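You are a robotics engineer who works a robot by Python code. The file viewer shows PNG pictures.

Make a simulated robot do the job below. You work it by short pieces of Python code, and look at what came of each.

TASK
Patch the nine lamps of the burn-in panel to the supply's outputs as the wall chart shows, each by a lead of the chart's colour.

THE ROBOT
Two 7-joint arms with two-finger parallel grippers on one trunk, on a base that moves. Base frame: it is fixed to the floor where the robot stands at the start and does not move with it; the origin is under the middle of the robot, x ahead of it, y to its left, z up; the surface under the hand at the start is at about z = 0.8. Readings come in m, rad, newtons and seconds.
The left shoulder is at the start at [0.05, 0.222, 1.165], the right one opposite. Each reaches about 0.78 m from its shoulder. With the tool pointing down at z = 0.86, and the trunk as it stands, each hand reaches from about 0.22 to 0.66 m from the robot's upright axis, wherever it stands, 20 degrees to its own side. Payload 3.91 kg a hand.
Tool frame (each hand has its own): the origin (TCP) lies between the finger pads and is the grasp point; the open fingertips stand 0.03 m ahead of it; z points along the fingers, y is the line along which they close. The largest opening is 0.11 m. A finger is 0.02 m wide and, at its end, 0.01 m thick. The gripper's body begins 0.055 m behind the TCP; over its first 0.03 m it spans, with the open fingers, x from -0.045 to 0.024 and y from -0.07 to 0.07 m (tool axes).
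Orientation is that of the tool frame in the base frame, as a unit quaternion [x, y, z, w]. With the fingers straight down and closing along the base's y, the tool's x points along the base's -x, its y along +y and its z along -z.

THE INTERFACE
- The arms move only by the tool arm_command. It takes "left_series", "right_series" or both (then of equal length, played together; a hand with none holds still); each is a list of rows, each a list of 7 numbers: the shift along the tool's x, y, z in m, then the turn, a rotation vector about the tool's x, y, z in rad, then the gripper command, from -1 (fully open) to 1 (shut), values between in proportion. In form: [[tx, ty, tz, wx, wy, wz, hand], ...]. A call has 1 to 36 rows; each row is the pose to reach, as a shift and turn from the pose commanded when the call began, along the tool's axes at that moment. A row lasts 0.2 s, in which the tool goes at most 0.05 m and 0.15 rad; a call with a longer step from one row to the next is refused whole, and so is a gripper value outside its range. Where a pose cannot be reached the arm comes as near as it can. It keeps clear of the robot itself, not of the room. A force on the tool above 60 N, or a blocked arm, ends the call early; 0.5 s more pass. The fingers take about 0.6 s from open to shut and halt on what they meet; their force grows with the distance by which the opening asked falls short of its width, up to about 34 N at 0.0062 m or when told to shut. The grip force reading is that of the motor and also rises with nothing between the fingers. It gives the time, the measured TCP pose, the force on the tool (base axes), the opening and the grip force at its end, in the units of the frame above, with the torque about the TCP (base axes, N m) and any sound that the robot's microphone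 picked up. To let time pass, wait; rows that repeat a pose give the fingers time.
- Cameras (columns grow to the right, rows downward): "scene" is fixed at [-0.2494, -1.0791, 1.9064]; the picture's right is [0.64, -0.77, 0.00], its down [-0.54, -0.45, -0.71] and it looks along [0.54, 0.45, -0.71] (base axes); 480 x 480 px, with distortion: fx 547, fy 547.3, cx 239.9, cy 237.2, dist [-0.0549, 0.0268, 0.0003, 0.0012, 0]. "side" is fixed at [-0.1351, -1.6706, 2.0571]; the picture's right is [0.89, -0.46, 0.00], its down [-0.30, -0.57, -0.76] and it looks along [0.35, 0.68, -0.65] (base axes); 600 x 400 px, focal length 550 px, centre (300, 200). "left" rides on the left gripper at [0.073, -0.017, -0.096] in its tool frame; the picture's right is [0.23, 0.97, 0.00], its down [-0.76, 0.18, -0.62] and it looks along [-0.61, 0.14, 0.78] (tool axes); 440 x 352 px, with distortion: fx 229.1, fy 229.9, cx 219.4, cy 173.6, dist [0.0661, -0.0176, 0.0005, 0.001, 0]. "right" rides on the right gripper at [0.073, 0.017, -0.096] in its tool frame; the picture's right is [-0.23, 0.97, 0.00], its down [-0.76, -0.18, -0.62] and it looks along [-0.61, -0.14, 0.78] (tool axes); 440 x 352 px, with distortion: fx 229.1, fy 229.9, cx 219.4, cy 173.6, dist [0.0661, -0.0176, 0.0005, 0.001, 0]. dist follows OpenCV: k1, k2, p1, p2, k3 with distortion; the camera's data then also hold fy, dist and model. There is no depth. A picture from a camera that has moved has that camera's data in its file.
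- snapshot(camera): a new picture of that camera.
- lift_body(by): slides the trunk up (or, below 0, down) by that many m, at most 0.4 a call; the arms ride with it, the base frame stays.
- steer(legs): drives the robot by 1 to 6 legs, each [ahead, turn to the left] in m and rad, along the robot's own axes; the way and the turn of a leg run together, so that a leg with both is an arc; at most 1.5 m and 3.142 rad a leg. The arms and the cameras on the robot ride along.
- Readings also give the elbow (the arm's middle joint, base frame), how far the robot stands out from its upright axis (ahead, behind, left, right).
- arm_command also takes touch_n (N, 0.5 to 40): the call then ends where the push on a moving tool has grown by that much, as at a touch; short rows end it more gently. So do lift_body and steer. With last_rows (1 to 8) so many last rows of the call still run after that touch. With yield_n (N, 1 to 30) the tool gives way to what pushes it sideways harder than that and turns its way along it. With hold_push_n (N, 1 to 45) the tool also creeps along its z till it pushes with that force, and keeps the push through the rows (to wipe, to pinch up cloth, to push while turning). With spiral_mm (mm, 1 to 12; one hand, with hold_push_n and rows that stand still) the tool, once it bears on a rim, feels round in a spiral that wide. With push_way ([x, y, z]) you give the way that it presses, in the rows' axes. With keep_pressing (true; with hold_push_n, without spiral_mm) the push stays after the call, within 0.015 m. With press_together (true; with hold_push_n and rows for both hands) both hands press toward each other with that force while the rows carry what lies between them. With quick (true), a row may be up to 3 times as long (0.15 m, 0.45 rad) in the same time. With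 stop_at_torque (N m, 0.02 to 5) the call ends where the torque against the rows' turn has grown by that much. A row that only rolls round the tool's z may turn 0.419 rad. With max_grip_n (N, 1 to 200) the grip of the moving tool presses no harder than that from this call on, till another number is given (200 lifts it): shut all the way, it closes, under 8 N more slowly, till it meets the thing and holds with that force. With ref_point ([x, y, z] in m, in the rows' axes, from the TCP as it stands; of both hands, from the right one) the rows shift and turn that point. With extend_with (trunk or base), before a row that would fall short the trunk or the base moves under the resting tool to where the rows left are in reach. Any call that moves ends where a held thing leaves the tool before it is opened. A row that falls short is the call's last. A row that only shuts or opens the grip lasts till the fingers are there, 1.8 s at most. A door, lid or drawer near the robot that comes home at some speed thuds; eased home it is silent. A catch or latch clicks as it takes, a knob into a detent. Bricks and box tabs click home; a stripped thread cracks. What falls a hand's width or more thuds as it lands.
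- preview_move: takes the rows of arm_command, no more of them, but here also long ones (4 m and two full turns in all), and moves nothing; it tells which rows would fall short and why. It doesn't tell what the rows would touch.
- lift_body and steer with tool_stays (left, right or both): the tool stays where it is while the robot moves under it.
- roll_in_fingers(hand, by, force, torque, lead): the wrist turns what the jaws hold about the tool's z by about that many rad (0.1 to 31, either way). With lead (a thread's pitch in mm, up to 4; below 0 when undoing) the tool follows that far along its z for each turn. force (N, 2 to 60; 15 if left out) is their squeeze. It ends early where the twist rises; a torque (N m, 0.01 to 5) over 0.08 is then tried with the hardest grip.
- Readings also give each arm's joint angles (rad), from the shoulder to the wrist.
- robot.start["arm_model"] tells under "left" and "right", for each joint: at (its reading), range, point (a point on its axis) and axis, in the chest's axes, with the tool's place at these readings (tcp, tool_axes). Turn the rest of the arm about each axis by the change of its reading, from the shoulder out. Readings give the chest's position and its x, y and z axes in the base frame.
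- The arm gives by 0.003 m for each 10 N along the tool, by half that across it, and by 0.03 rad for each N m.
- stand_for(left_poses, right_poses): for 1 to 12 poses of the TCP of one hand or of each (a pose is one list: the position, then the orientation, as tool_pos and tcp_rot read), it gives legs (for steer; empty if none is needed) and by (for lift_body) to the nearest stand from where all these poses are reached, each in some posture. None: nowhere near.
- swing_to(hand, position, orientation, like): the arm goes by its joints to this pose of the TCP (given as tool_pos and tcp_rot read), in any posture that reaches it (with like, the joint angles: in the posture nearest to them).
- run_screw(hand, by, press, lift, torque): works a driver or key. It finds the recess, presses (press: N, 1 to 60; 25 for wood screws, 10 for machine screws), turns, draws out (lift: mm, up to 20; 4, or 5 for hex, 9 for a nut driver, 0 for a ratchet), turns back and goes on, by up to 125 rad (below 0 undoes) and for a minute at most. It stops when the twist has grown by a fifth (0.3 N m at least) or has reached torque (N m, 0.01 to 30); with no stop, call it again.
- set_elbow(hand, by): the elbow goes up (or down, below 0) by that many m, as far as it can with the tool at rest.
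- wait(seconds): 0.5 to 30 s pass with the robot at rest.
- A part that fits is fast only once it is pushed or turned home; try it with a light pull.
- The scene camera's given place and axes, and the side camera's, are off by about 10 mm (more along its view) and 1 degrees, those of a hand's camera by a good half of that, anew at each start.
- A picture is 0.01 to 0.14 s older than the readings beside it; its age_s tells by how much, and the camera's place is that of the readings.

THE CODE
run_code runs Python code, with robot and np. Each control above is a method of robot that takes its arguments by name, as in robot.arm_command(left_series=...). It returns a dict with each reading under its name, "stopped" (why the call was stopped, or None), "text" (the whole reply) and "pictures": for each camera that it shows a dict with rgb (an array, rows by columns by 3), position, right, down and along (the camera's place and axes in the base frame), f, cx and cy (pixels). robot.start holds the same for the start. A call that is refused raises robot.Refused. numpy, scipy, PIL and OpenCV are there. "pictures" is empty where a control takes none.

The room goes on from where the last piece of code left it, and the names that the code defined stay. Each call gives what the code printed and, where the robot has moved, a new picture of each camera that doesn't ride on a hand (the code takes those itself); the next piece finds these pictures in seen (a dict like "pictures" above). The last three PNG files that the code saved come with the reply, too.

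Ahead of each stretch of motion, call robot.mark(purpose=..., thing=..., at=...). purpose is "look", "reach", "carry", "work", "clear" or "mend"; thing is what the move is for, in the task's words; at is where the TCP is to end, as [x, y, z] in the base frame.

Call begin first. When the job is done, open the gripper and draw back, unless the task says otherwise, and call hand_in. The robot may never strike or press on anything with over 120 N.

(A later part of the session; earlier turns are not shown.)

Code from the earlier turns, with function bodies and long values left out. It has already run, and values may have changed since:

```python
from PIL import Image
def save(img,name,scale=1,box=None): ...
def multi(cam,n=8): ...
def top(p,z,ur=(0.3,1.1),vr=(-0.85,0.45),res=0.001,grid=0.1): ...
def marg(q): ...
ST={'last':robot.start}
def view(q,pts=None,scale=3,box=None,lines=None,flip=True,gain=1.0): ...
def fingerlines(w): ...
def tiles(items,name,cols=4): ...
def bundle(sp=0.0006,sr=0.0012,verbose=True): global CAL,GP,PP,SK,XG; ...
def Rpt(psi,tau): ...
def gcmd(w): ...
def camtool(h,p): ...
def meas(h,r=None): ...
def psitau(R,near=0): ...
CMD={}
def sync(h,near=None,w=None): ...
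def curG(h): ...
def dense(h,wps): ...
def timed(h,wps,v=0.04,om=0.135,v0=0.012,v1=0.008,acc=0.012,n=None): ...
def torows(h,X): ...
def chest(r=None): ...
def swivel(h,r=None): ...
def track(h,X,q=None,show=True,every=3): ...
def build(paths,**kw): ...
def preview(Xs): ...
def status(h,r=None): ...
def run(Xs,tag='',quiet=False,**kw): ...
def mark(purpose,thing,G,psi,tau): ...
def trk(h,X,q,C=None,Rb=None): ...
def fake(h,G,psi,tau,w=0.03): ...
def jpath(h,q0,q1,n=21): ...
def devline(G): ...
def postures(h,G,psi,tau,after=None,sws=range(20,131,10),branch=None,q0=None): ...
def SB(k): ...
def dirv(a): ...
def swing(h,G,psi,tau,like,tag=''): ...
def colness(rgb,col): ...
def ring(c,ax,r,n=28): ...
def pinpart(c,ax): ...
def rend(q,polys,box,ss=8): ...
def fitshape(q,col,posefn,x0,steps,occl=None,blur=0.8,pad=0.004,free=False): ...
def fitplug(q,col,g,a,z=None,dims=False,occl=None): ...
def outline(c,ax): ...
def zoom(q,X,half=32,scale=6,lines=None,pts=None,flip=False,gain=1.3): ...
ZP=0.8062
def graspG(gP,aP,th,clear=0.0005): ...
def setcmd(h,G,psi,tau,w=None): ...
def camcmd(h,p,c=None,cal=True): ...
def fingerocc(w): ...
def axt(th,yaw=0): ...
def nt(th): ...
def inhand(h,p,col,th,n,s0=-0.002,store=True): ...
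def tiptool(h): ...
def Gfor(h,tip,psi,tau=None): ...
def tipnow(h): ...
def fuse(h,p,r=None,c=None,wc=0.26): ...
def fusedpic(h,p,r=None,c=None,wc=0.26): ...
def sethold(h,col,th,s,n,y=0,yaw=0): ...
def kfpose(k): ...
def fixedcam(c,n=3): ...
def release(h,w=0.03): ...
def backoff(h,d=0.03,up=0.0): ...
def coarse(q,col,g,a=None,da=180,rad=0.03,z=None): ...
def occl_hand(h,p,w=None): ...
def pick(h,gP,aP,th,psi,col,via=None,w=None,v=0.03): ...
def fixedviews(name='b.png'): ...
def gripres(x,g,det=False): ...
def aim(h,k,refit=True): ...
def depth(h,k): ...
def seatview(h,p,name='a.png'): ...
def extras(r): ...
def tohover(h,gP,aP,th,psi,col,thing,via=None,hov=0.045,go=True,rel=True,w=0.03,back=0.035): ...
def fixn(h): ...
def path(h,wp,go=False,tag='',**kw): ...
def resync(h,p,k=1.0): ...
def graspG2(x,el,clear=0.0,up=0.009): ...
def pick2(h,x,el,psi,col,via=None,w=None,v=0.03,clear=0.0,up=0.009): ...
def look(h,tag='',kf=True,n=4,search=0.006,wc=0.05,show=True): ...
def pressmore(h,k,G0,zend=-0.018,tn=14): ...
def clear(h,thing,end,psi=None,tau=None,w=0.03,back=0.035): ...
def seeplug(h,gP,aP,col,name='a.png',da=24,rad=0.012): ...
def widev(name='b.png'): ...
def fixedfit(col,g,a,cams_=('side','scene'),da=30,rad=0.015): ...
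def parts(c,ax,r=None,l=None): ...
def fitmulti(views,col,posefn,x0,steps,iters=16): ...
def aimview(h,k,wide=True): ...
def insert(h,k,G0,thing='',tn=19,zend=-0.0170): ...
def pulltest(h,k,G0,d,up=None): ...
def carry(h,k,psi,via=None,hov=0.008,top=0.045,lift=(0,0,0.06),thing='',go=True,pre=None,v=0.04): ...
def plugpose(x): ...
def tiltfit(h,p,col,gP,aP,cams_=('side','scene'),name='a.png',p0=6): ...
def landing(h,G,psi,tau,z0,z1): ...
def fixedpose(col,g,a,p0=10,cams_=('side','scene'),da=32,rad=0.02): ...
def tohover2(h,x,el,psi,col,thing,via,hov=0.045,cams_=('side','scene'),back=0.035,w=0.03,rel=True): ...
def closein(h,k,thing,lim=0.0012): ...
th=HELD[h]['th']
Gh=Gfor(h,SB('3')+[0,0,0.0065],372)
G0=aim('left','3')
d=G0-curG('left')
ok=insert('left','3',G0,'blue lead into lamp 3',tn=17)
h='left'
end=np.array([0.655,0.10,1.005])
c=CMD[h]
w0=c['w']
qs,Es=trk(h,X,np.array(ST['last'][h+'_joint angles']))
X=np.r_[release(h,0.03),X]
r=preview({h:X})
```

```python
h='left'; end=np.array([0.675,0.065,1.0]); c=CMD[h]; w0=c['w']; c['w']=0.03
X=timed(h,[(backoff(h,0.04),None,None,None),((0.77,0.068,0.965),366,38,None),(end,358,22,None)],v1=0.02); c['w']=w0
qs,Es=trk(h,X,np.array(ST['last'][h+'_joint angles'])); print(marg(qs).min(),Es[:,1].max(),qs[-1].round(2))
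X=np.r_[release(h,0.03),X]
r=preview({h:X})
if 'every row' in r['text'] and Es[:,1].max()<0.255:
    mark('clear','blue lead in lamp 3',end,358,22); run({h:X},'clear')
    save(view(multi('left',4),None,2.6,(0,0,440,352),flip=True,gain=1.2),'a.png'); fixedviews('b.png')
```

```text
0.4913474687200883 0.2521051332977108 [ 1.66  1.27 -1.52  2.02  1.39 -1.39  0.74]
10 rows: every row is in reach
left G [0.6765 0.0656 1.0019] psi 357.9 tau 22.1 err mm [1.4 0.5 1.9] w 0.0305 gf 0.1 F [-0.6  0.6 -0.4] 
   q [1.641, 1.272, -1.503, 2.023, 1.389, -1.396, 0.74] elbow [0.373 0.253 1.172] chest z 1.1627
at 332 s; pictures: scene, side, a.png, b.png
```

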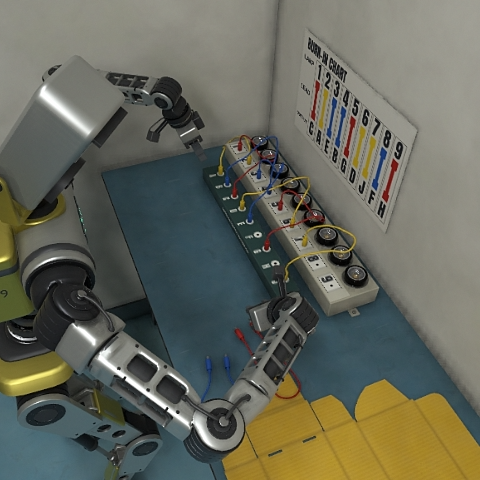

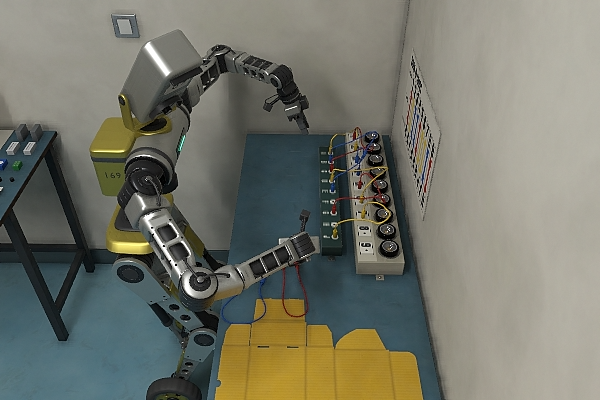

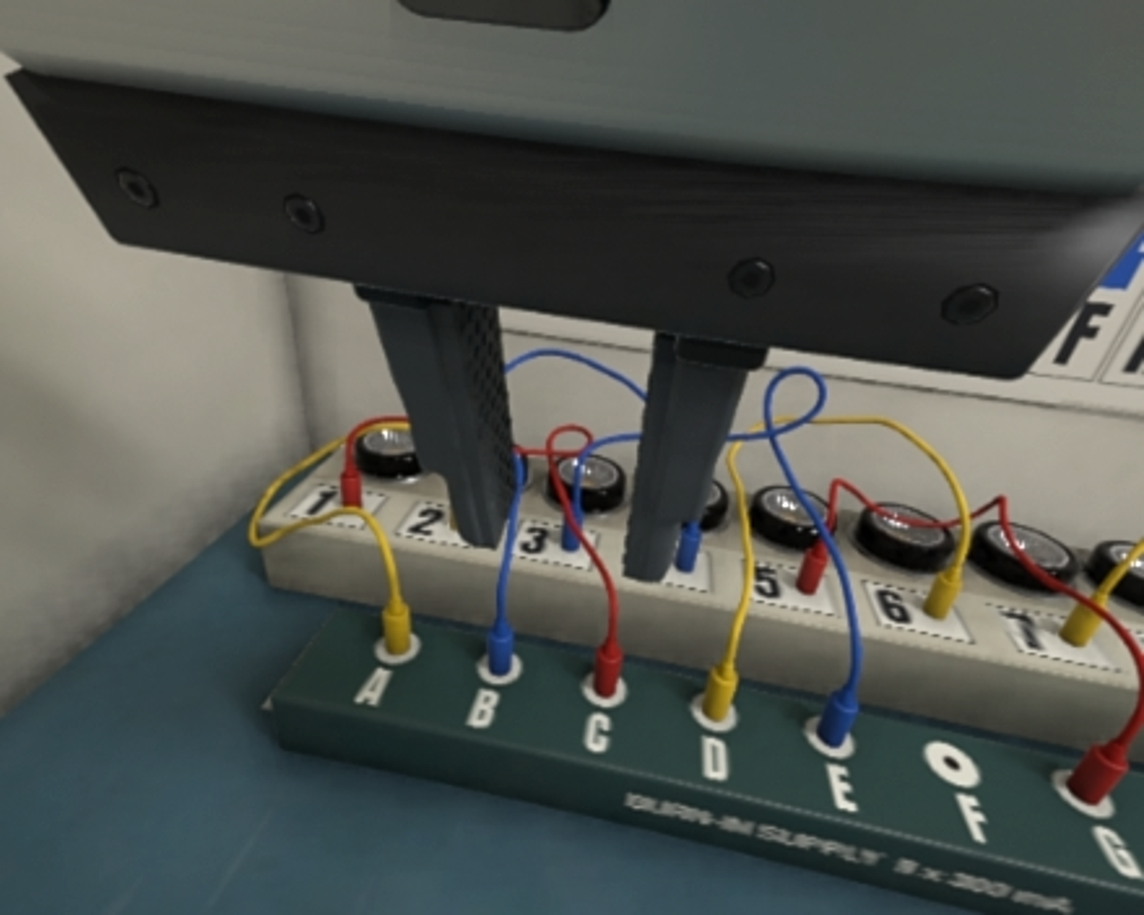

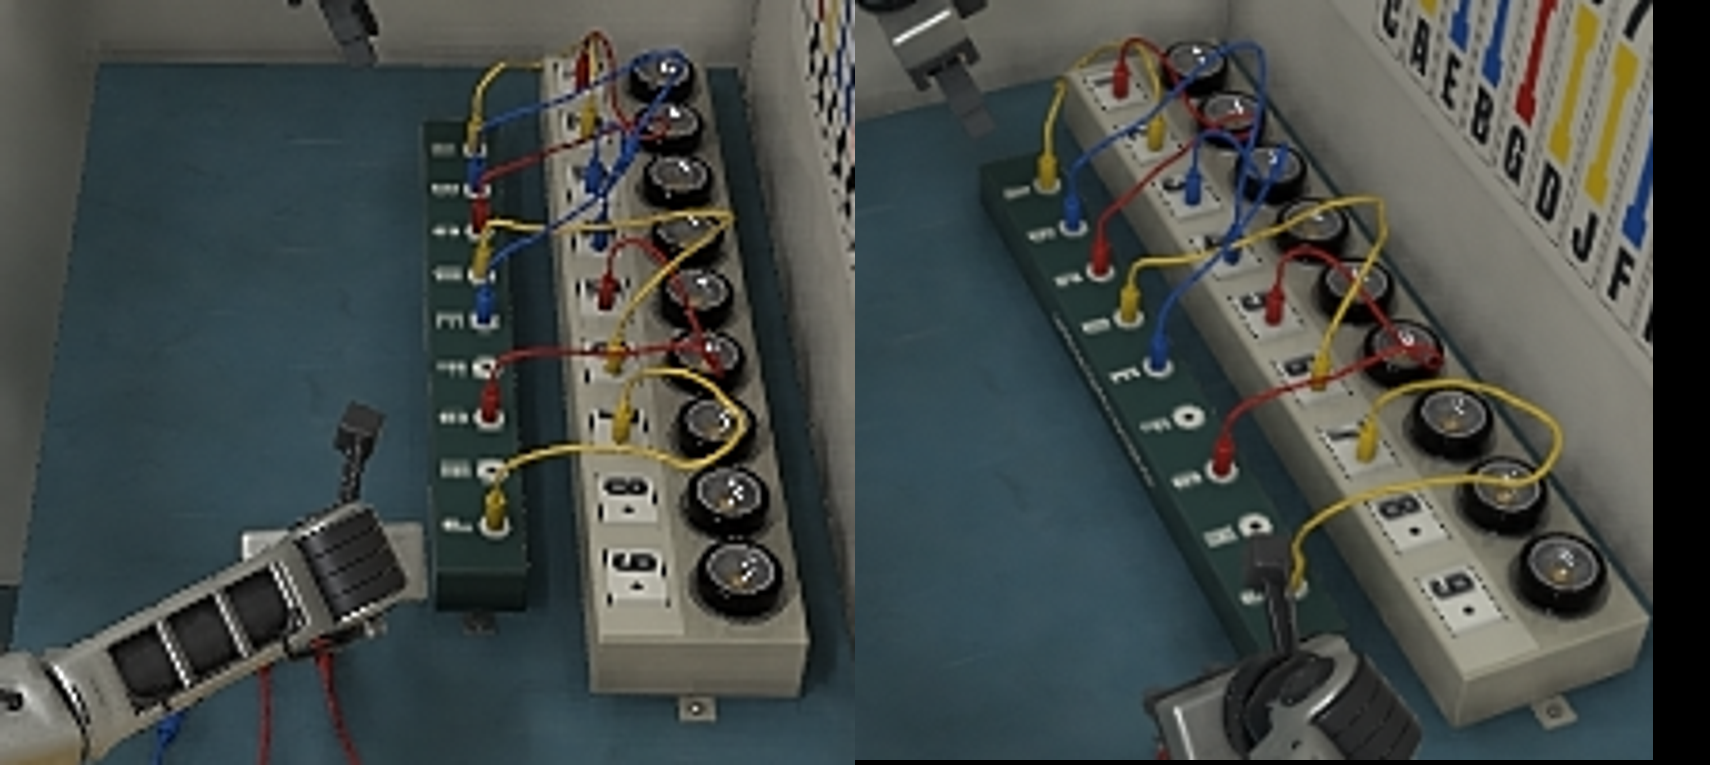

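```python
g,a,e=seeplug('right',np.array([0.6498,-0.3747,ZP]),98.3,'R'); print(g,a,e)
ga,aa,ea=seeplug('right',np.array([0.6085,-0.379,ZP]),97,'R',name='b.png'); print(ga,aa,ea)
```

```text
fused TCP minus commanded (mm) [-0.5 -1.  -0.1] rot (mrad) [1.6 0.4 1.2]
plug [ 0.6496 -0.3737  0.8062] heading 98.5 err 0.076 moved mm [-0.2  1.   0. ]
[ 0.6496 -0.3737  0.8062] 98.46554492893844 0.076213285
fused TCP minus commanded (mm) [-0.5 -1.  -0.1] rot (mrad) [1.6 0.4 1.2]
plug [ 0.6087 -0.3931  0.8062] heading 88.5 err 0.001 moved mm [  0.2 -14.1   0. ]
[ 0.6087 -0.3931  0.8062] 88.5175519703224 0.00088367355
at 332 s; pictures: a.png, b.png
```

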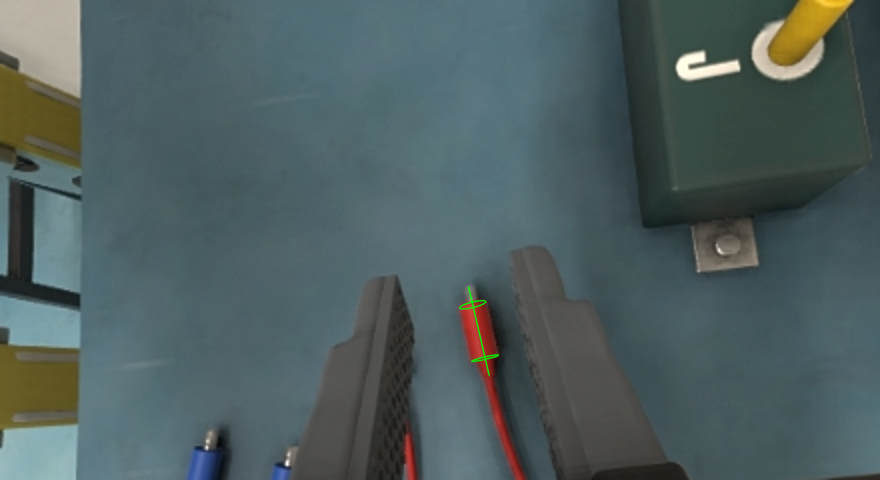

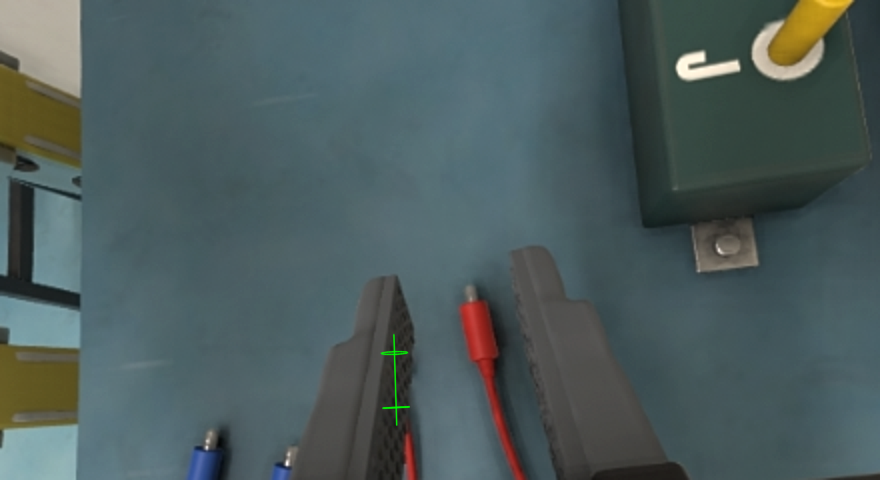

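```python
xr=np.array([g[0],g[1],a,0.])
mark('reach','plug of the red lead for output H',graspG2(xr,46),a-180,-44)
im=pick2('right',xr,46,a-180,'R',w=0.026,clear=0.0004)
if im is not None: save(im,'a.png') if not isinstance(im,Image.Image) else im.save('a.png')
a_=top(fixedcam('side'),ZP,(0.42,0.80),(-0.68,-0.18),0.0007,0.05); b_=top(fixedcam('scene'),ZP,(0.42,0.80),(-0.68,-0.18),0.0007,0.05)
tiles([a_,b_],'b.png',2)
```

```text
9 rows: every row is in reach
right G [ 0.6501 -0.3712  0.8075] psi -81.7 tau -43.9 err mm [0.6 0.7 0.2] w 0.011 gf 33.9 F [0.4 0.9 0.5] 
   q [0.892, 0.792, -1.206, 1.463, 1.887, -1.114, 1.78] elbow [ 0.434 -0.67   1.025] chest z 1.1627
fused TCP minus commanded (mm) [ 0.5 -0.1 -0.1] rot (mrad) [-2.  -1.6 -1.7]
in hand: s -0.3 y -0.1 mm yaw -0.1  err 0.175  n -1.1
Fz -0.2  theta 46.0  n -1.1  s expected -1.6
at 335 s; pictures: scene, side, a.png, b.png
```

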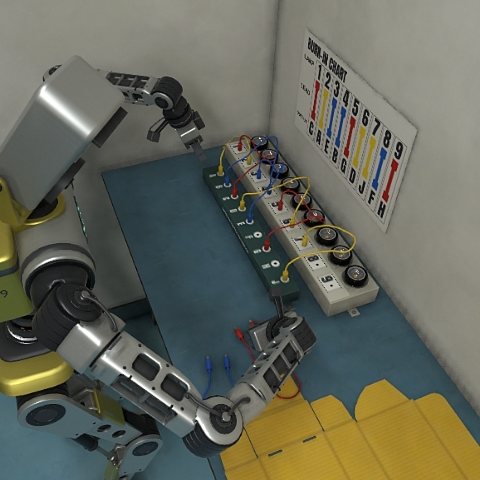

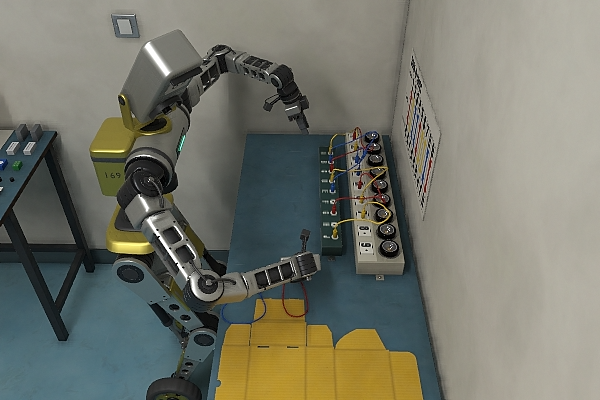

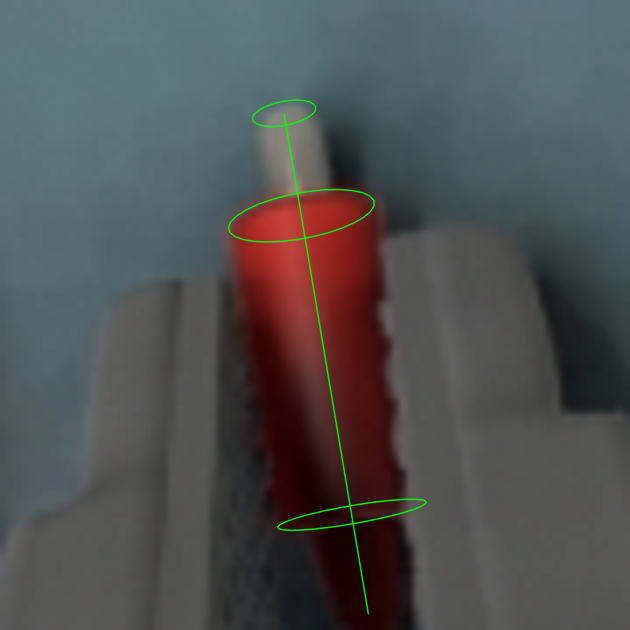

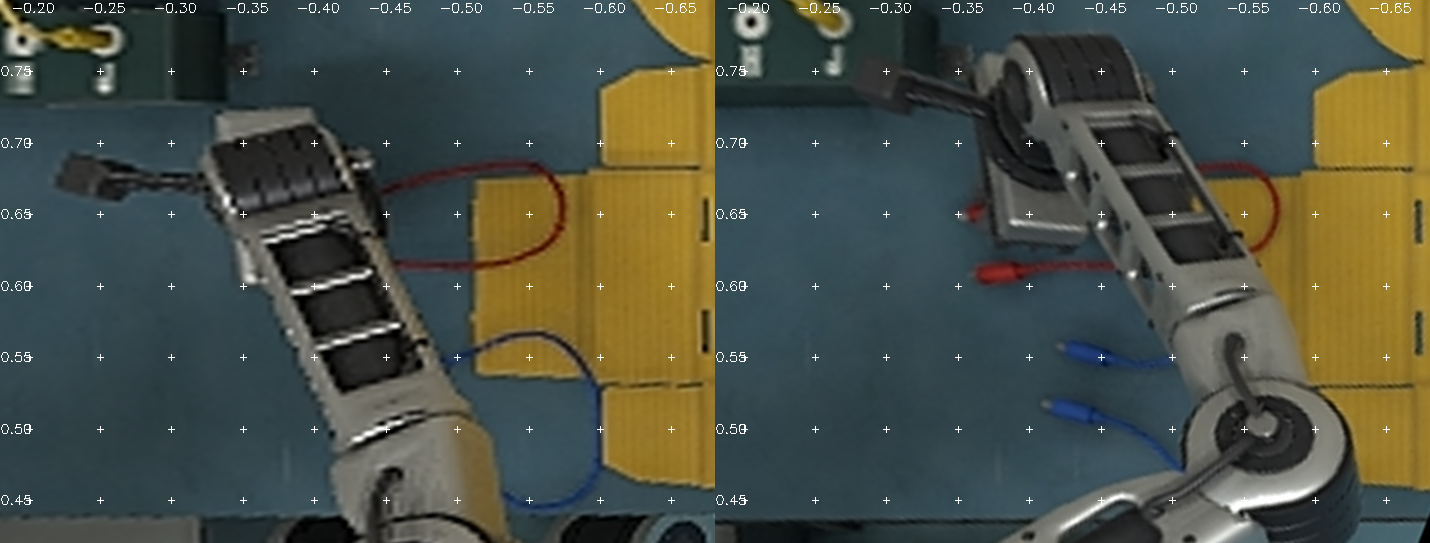

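```python
via=[((0.672,-0.305,0.925),-42,2,None)]
p=carry('right','H',6,via=via,top=0.06,lift=(0,0.012,0.06),thing='red lead to output H')
fixedviews('b.png')
```

```text
my track: margin 0.38 dq 0.15 elbow v -0.51 z 1.04 end [ 1.44  0.2  -1.88  1.58  0.57 -1.15  1.64]
24 rows: every row is in reach
right G [ 0.7705 -0.2306  0.8698] psi 6.2 tau 46.2 err mm [2.1 0.5 0.5] w 0.0111 gf 33.6 F [-0.  -0.4  0.3] 
   q [1.421, 0.206, -1.847, 1.581, 0.559, -1.169, 1.613] elbow [ 0.551 -0.511  1.112] chest z 1.1607
fused TCP minus commanded (mm) [ 1.8 -0.   0.1] rot (mrad) [ 2.3 -1.7  1.2]
seen FH89 tip-socket by pose [1.8 0.1 8.2]
socket seen - model [ 1.3 -1.1  0. ]
at 340 s; pictures: scene, side, a.png, b.png
```

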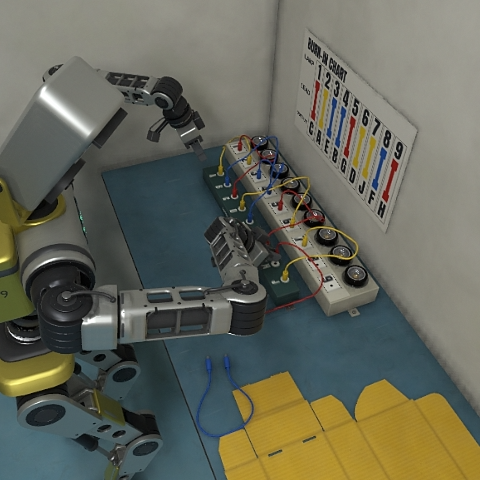

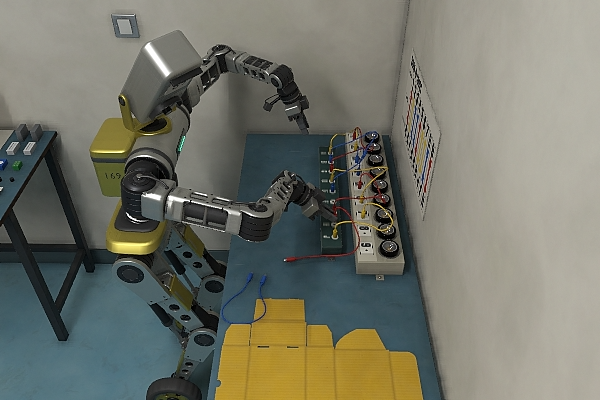

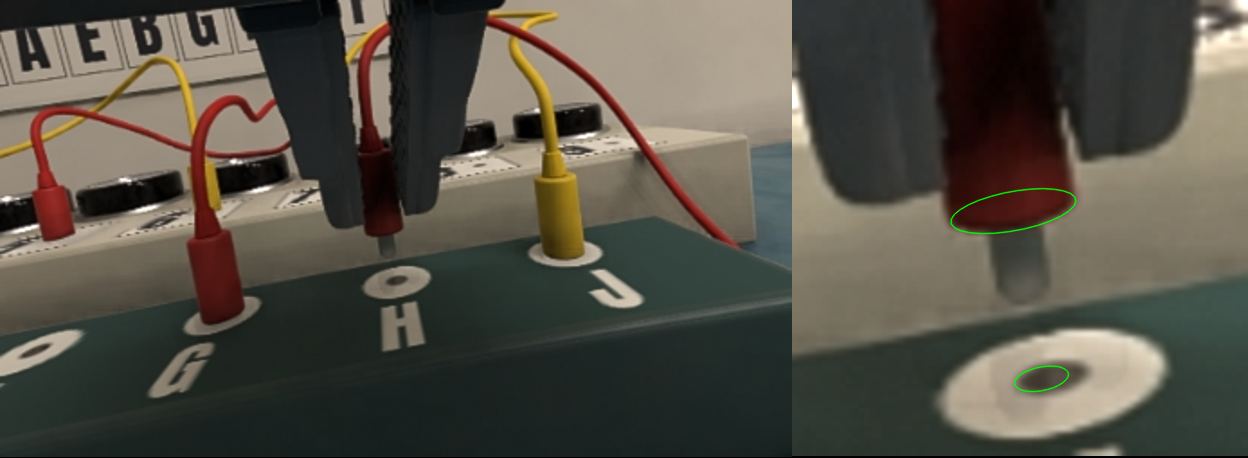

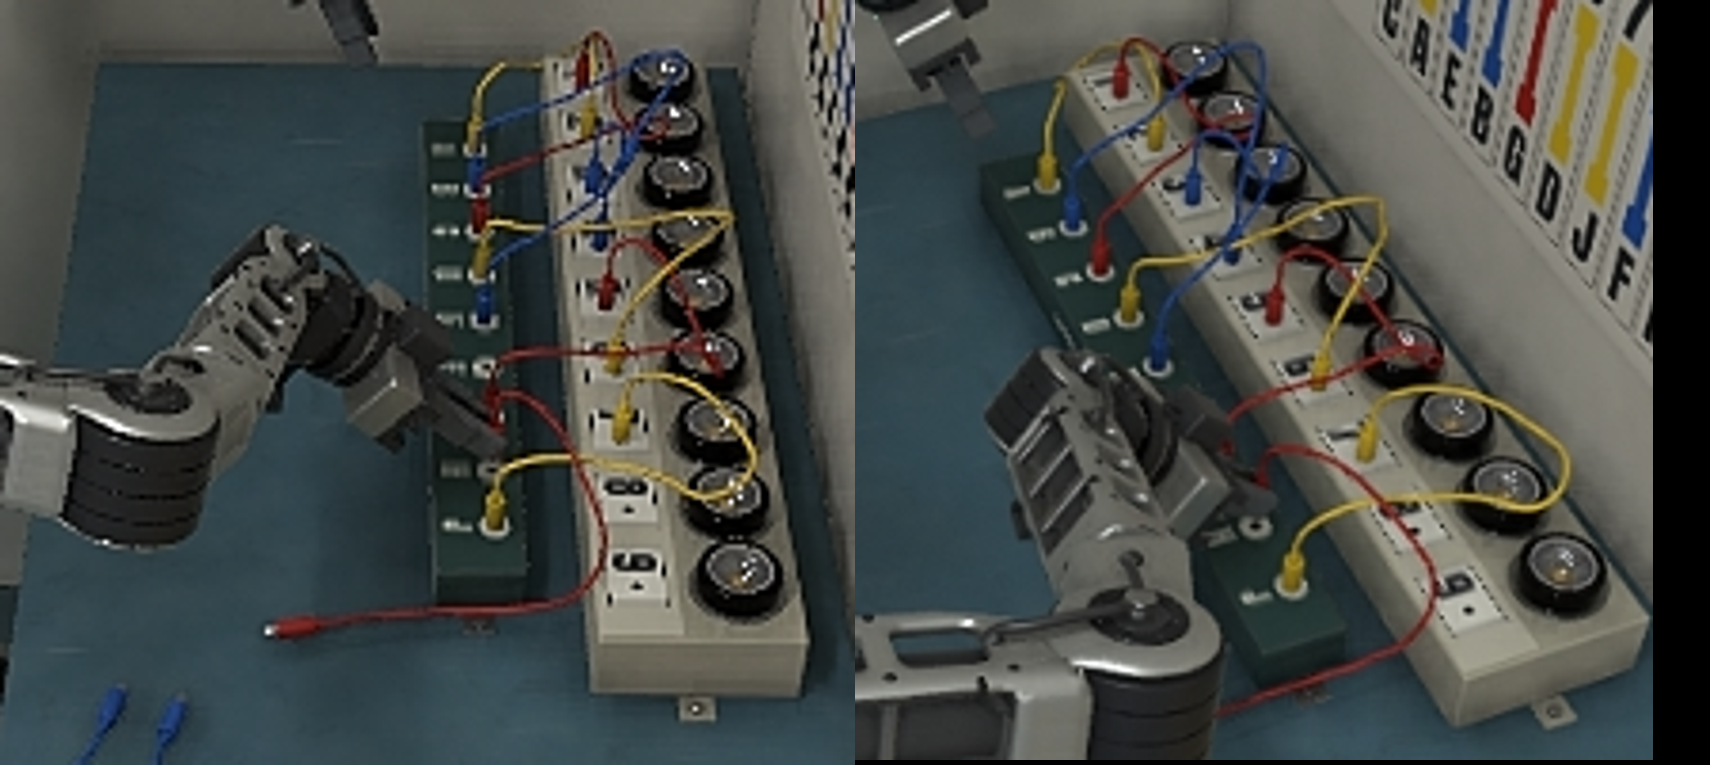

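```python
G0=closein('right','H','red lead to output H',lim=0.0008)
if G0 is not None: ok=insert('right','H',G0,'red lead into output H',tn=17); print(ok)
```

```text
frame offset [ 0.8 -0.1 -1.8  0.8  1.  -0.1]
to socket mm [-0.  -1.2 -8.3]
fused TCP minus commanded (mm) [ 0.1 -1.4 -0.7] rot (mrad) [ 2.5 -1.1  1.7]
seen H8 tip-socket by pose [ 0.1 -2.1  2.6]
socket seen - model [-1.6 -1.6  0. ]
left to go [ 0.   1.  -2.6]
  >> heard : snap
depth 8.7 F [-1.4 -2.9 11.4] w 0.0116 tip-socket [ 0.6 -0.9 -8.7]
after pull: depth 9.1 F [ 1.8 -1.9 -1.8] tip-socket [ 0.6 -1.4 -9.1]
HOLDS
True
at 345 s; pictures: scene, side, c.png, a.png
```

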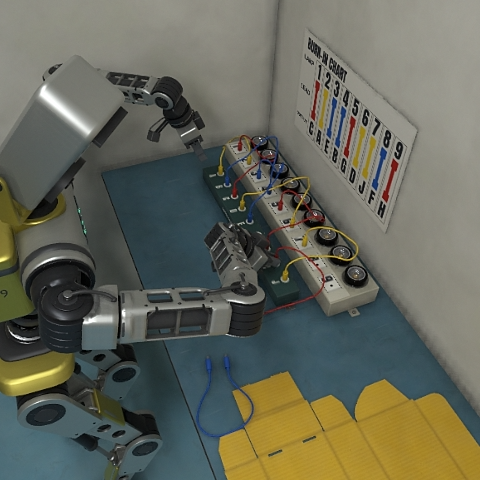

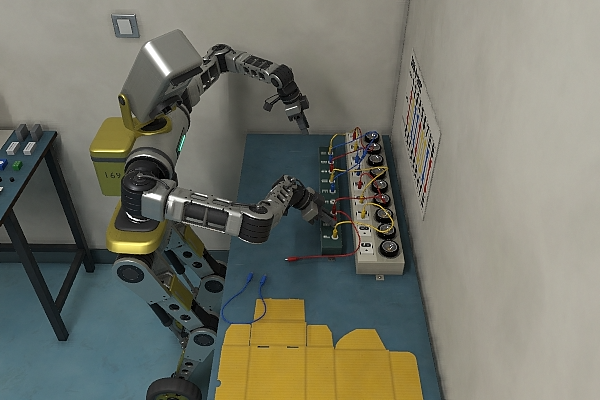

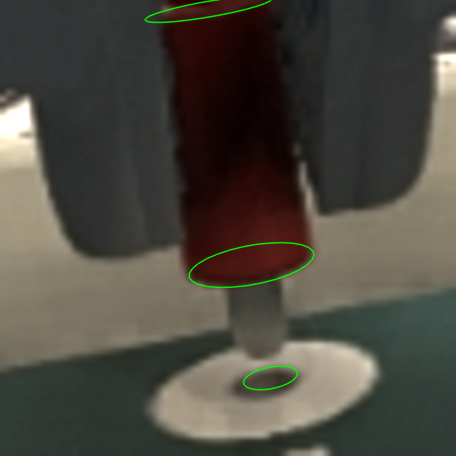

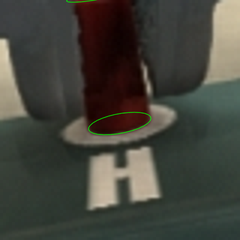

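```python
a_=top(fixedcam('side'),ZP,(0.52,0.88),(-0.52,-0.18),0.0005,0.05); b_=top(fixedcam('scene'),ZP,(0.52,0.88),(-0.52,-0.18),0.0005,0.05)
tiles([a_,b_],'a.png',2)
xr,e=fixedpose('R',[0.625,-0.36],185,3,cams_=('side',))
```

```text
coarse [ 0.637  -0.355   0.8062] 193.0 0.20 fit [  0.6368  -0.3554 186.0143   4.7257] [0.093]
at 345 s; pictures: a.png
```

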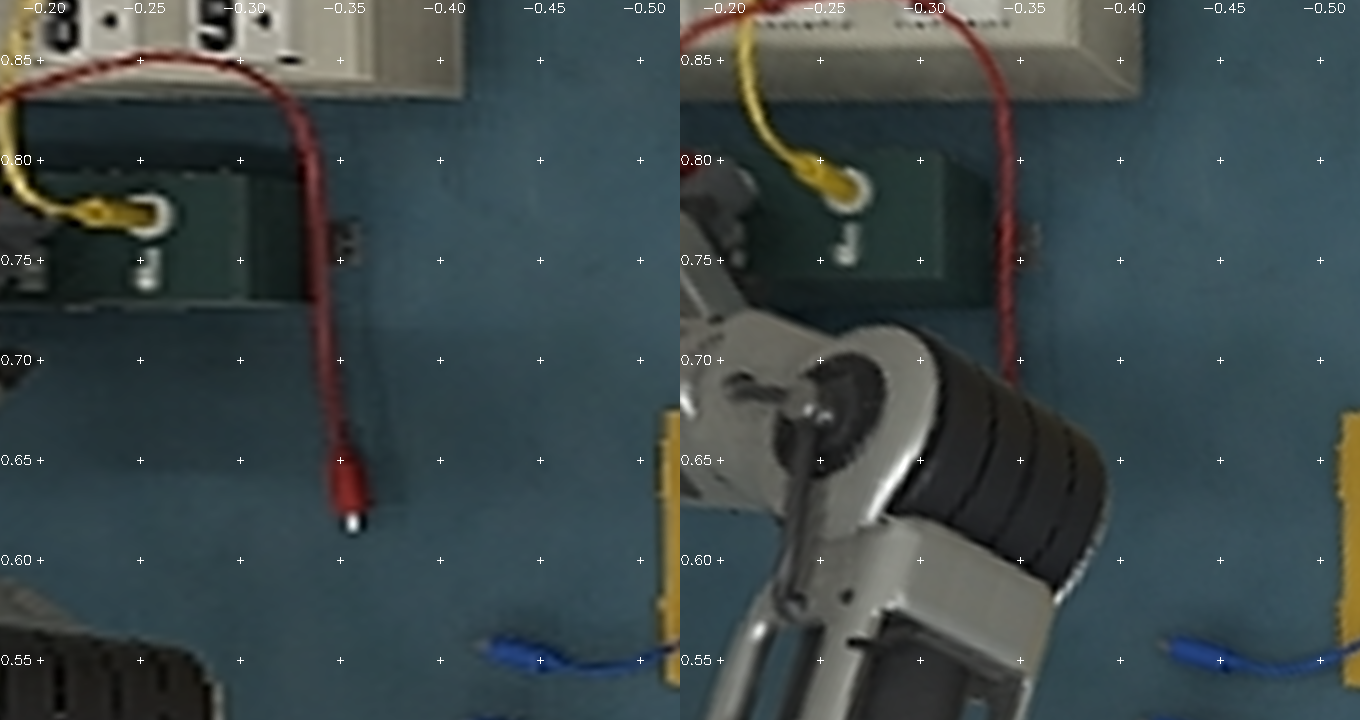

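```python
for el in (50,54,57):
    G=graspG2(xr,el); print('el',el,G)
    _=postures('right',G,xr[2]-180,el-90,sws=range(0,181,15),branch='n')
print('hover'); _=postures('right',G+[0,0,0.045],xr[2]-180,-36,sws=range(0,181,15),branch='n')
print(ST['last']['right_joint angles'])
```

```text
el 50 [ 0.635  -0.3556  0.8064]
n90    [ 1.25  0.1  -1.65  0.68  1.78 -1.87  0.5 ] m 0.14 E [ 0.54 -0.48  1.07] | swing dq 1.3 dev 0.07 zmin 0.78 Ev -0.48
n105   [ 1.34  0.08 -1.91  0.68  2.02 -1.79  0.47] m 0.22 E [ 0.55 -0.48  1.09] | swing dq 1.5 dev 0.08 zmin 0.78 Ev -0.48
n120   [ 1.41  0.04 -2.16  0.68  2.26 -1.71  0.42] m 0.29 E [ 0.55 -0.47  1.1 ] | swing dq 1.7 dev 0.08 zmin 0.77 Ev -0.47
n135   [ 1.48 -0.02 -2.41  0.68  2.5  -1.65  0.36] m 0.16 E [ 0.55 -0.45  1.12] | swing dq 2.0 dev 0.08 zmin 0.76 Ev -0.45
el 54 [ 0.6355 -0.3555  0.8059]
n75    [ 1.16  0.16 -1.4   0.84  1.54 -1.91  0.58] m 0.10 E [ 0.53 -0.5   1.05] | swing dq 1.0 dev 0.06 zmin 0.79 Ev -0.50
n90    [ 1.27  0.17 -1.65  0.84  1.77 -1.8   0.57] m 0.21 E [ 0.54 -0.5   1.07] | swing dq 1.2 dev 0.07 zmin 0.79 Ev -0.50
n105   [ 1.37  0.14 -1.91  0.84  2.   -1.7   0.54] m 0.31 E [ 0.55 -0.5   1.1 ] | swing dq 1.5 dev 0.07 zmin 0.78 Ev -0.50
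n120   [ 1.46  0.1  -2.16  0.84  2.24 -1.61  0.48] m 0.40 E [ 0.55 -0.48  1.12] | swing dq 1.7 dev 0.07 zmin 0.77 Ev -0.48
n135   [ 1.54  0.03 -2.41  0.84  2.48 -1.53  0.41] m 0.16 E [ 0.56 -0.47  1.14] | swing dq 2.0 dev 0.07 zmin 0.76 Ev -0.47
el 57 [ 0.6358 -0.3555  0.8054]
n75    [ 1.16  0.21 -1.4   0.94  1.52 -1.87  0.63] m 0.13 E [ 0.53 -0.51  1.05] | swing dq 1.0 dev 0.06 zmin 0.79 Ev -0.51
n90    [ 1.27  0.21 -1.65  0.94  1.76 -1.75  0.62] m 0.25 E [ 0.54 -0.52  1.07] | swing dq 1.2 dev 0.06 zmin 0.79 Ev -0.51
n105   [ 1.39  0.19 -1.91  0.94  1.98 -1.64  0.59] m 0.37 E [ 0.55 -0.51  1.1 ] | swing dq 1.5 dev 0.06 zmin 0.78 Ev -0.51
n120   [ 1.49  0.13 -2.16  0.94  2.22 -1.54  0.53] m 0.40 E [ 0.55 -0.5   1.13] | swing dq 1.7 dev 0.06 zmin 0.77 Ev -0.50
n135   [ 1.58  0.06 -2.41  0.94  2.46 -1.45  0.44] m 0.16 E [ 0.56 -0.48  1.15] | swing dq 1.9 dev 0.06 zmin 0.76 Ev -0.48
hover
n90    [ 1.34  0.22 -1.64  0.95  1.83 -1.86  0.65] m 0.15 E [ 0.54 -0.52  1.09] | swing dq 1.3 dev 0.07 zmin 0.81 Ev -0.51
n105   [ 1.46  0.19 -1.89  0.95  2.05 -1.74  0.61] m 0.26 E [ 0.55 -0.51  1.12] | swing dq 1.5 dev 0.07 zmin 0.80 Ev -0.51
n120   [ 1.57  0.14 -2.15  0.95  2.27 -1.64  0.54] m 0.36 E [ 0.55 -0.5   1.15] | swing dq 1.7 dev 0.08 zmin 0.79 Ev -0.50
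n135   [ 1.66  0.07 -2.39  0.95  2.5  -1.56  0.45] m 0.18 E [ 0.56 -0.48  1.17] | swing dq 2.0 dev 0.08 zmin 0.78 Ev -0.48
[1.386, 0.195, -1.869, 1.553, 0.524, -1.15, 1.634]
at 345 s; pictures: none, as the robot has not moved
```

```python
xr[2]=184.5; xr[3]=6
via=[((0.69,-0.265,0.915),6,25,None),((0.643,-0.335,0.905),5,-15,None)]
x2=tohover2('right',xr,53,4.5,'R','other plug of the red lead',via)
print(x2); save(view(ST['p'],None,2.2,(0,0,440,260),flip=False,gain=1.2),'a.png'); fixedviews('c.png')
```

```text
my track: margin 0.18 dq 0.19 elbow v -0.51 z 1.10 end [ 1.39  0.21 -1.74  0.93  1.93 -1.82  0.65]
17 rows: every row is in reach
right G [ 0.6351 -0.3561  0.852 ] psi 4.4 tau -37.3 err mm [-0.1 -0.5  0.9] w 0.0299 gf 0.1 F [ 0.5 -0.4 -0.2] 
   q [1.372, 0.215, -1.676, 0.935, 1.887, -1.861, 0.661] elbow [ 0.543 -0.517  1.094] chest z 1.1552
fused TCP minus commanded (mm) [ 0.  -1.2  0. ] rot (mrad) [-4.7  1.8 -1.6]
u 0.6357 v -0.3549 heading 187.8 pitch 4.5 shifts [ 1.1  0.2 11.8 -3.6] [0.056 0.097 0.515]
[  0.6357  -0.3549 187.7576   4.4969]
at 349 s; pictures: scene, side, b.png, a.png, c.png
```

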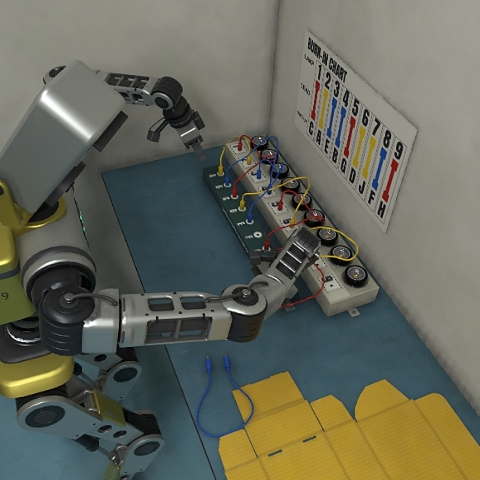

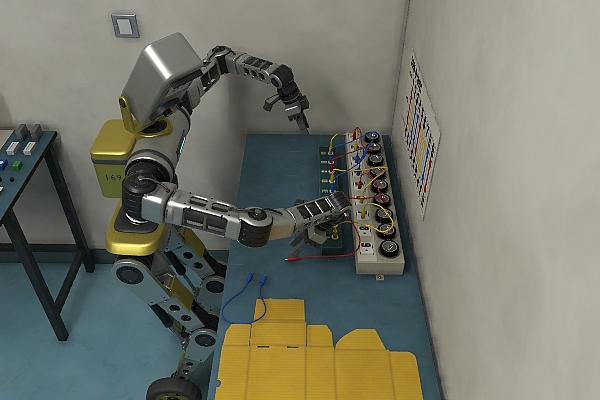

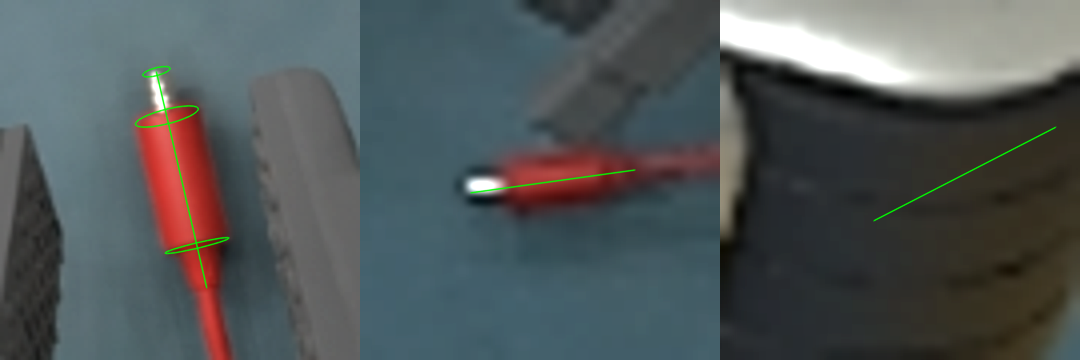

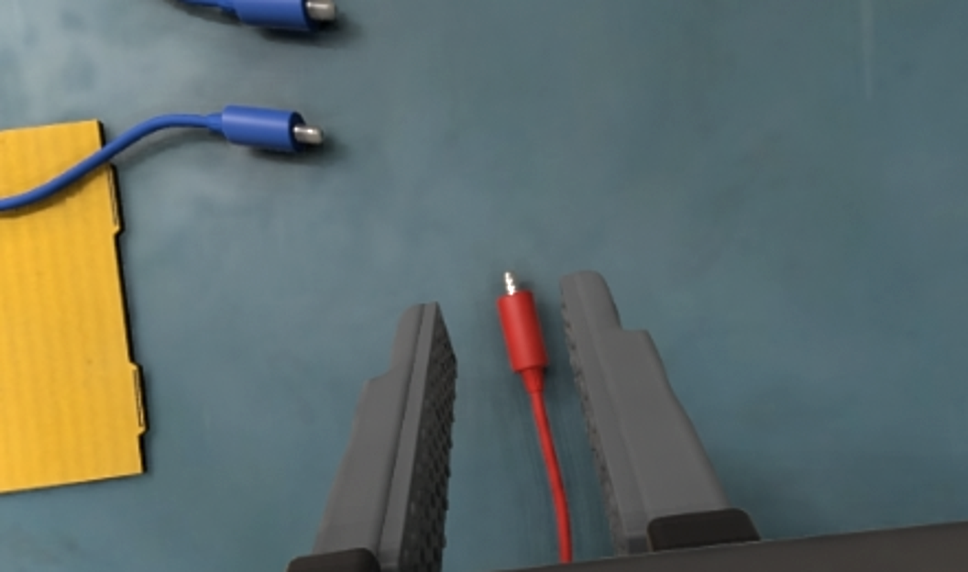

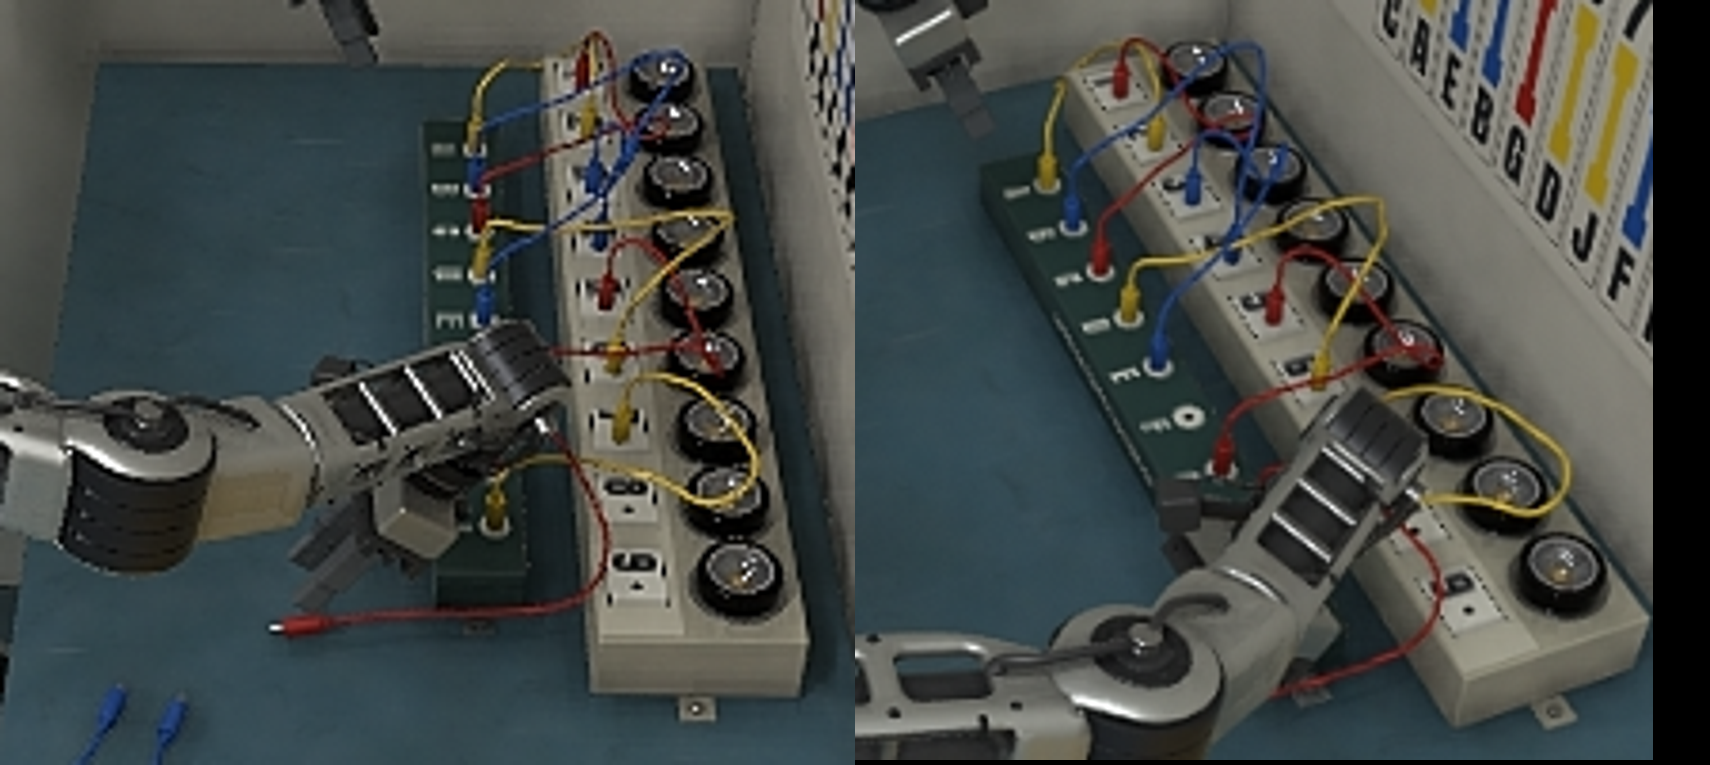

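```python
p=ST['p']
x2=tiltfit('right',p,'R',np.array([x2[0],x2[1],ZP]),x2[2],('side',),'b.png',5); print(x2)
gb,ab,eb=seeplug('right',np.array([0.552,-0.4415,ZP]),76,'B'); 
```

```text
u 0.6357 v -0.3549 heading 187.8 pitch 4.8 shifts [1.1 0.3] [0.055 0.098]
[  0.6357  -0.3549 187.7884   4.823 ]
fused TCP minus commanded (mm) [ 0.  -1.2  0. ] rot (mrad) [-4.7  1.8 -1.6]
plug [ 0.552  -0.4423  0.8062] heading 76.2 err 0.232 moved mm [-0.  -0.8  0. ]
at 349 s; pictures: b.png, a.png
```

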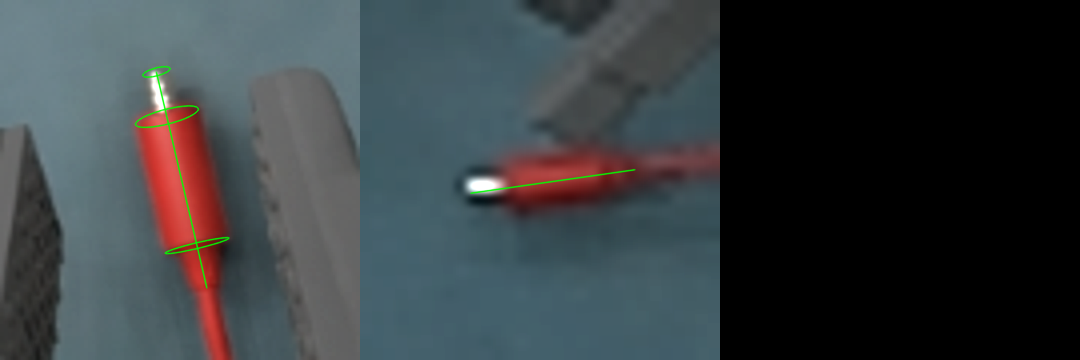

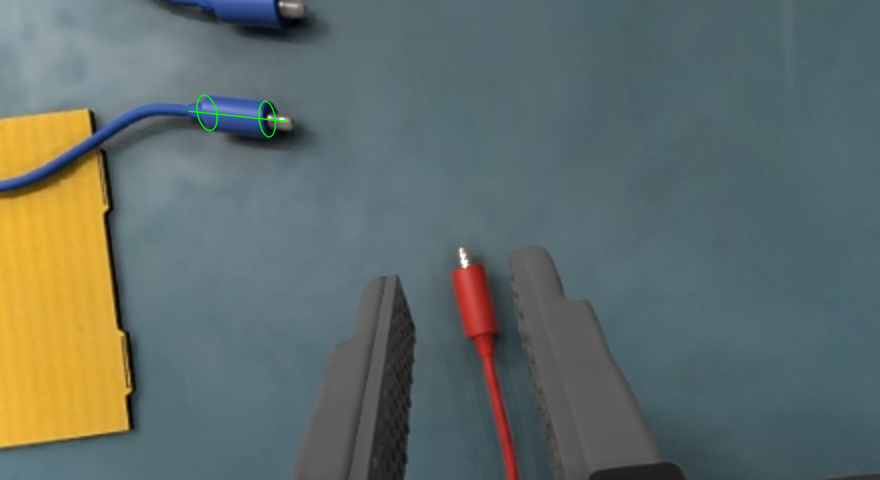

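```python
im=pick2('right',x2,54,x2[2]-180,'R',w=0.026,clear=0.0008)
if im is not None: save(im,'a.png') if not isinstance(im,Image.Image) else im.save('a.png')
```

```text
7 rows: every row is in reach
right G [ 0.633  -0.3542  0.8068] psi 7.8 tau -36.1 err mm [-1.2  0.9  0.1] w 0.0111 gf 34.1 F [-0.8  0.4 -0.1] 
   q [1.299, 0.164, -1.7, 0.86, 1.812, -1.803, 0.567] elbow [ 0.541 -0.502  1.073] chest z 1.1551
fused TCP minus commanded (mm) [-1.   0.4 -0.1] rot (mrad) [-2.   2.4 -1.2]
in hand: s -2.3 y -0.3 mm yaw -0.3  err 0.196  n 0.3
Fz 0.1  theta 49.2  n 0.3  s expected -2.4
at 351 s; pictures: scene, side, a.png
```

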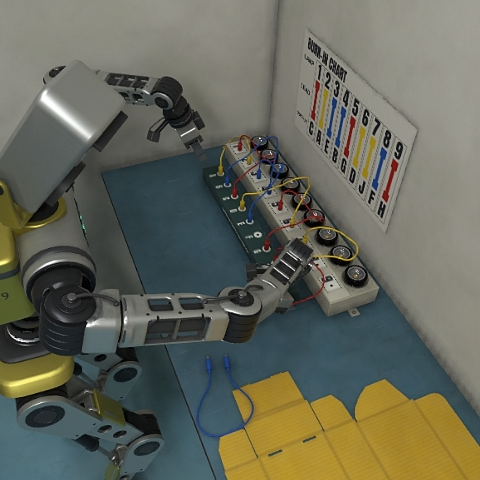

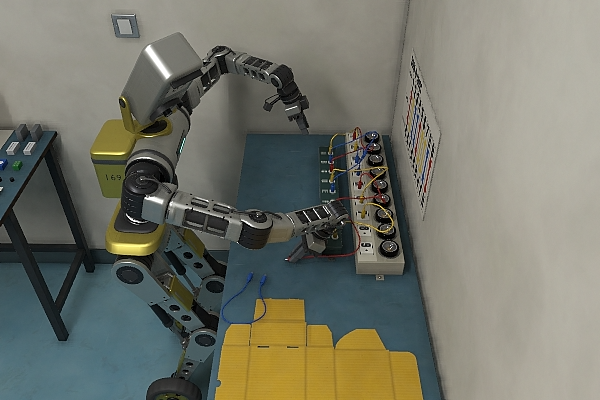

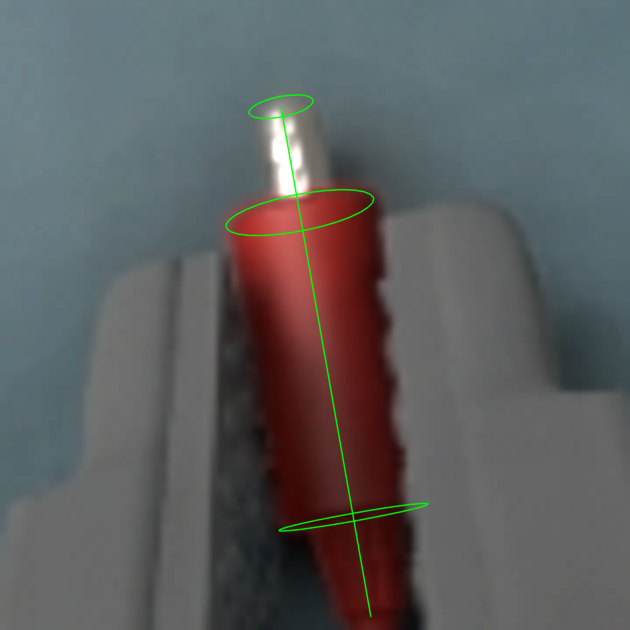

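```python
via=[((0.68,-0.372,0.935),6,0,None),((0.775,-0.375,0.965),4,30,None)]
p=carry('right','9',3,via=via,top=0.06,lift=(0.003,-0.003,0.06),thing='red lead to lamp 9')
fixedviews('b.png')
```

```text
my track: margin 0.20 dq 0.18 elbow v -0.51 z 1.08 end [ 1.37  0.47 -1.7   1.43  0.57 -0.93  1.32]
19 rows: every row is in reach
right G [ 0.8634 -0.3578  0.8832] psi 3.1 tau 48.9 err mm [1.2 0.8 0.8] w 0.0111 gf 34.2 F [ 0.5  0.1 -0.3] 
   q [1.381, 0.459, -1.719, 1.419, 0.578, -0.918, 1.326] elbow [ 0.525 -0.583  1.101] chest z 1.1567
fused TCP minus commanded (mm) [ 1.2 -0.   0.6] rot (mrad) [3.5 3.7 0.6]
seen 89 tip-socket by pose [1.  0.1 8.5]
socket seen - model [ 1.1 -1.1  0. ]
at 355 s; pictures: scene, side, a.png, b.png
```

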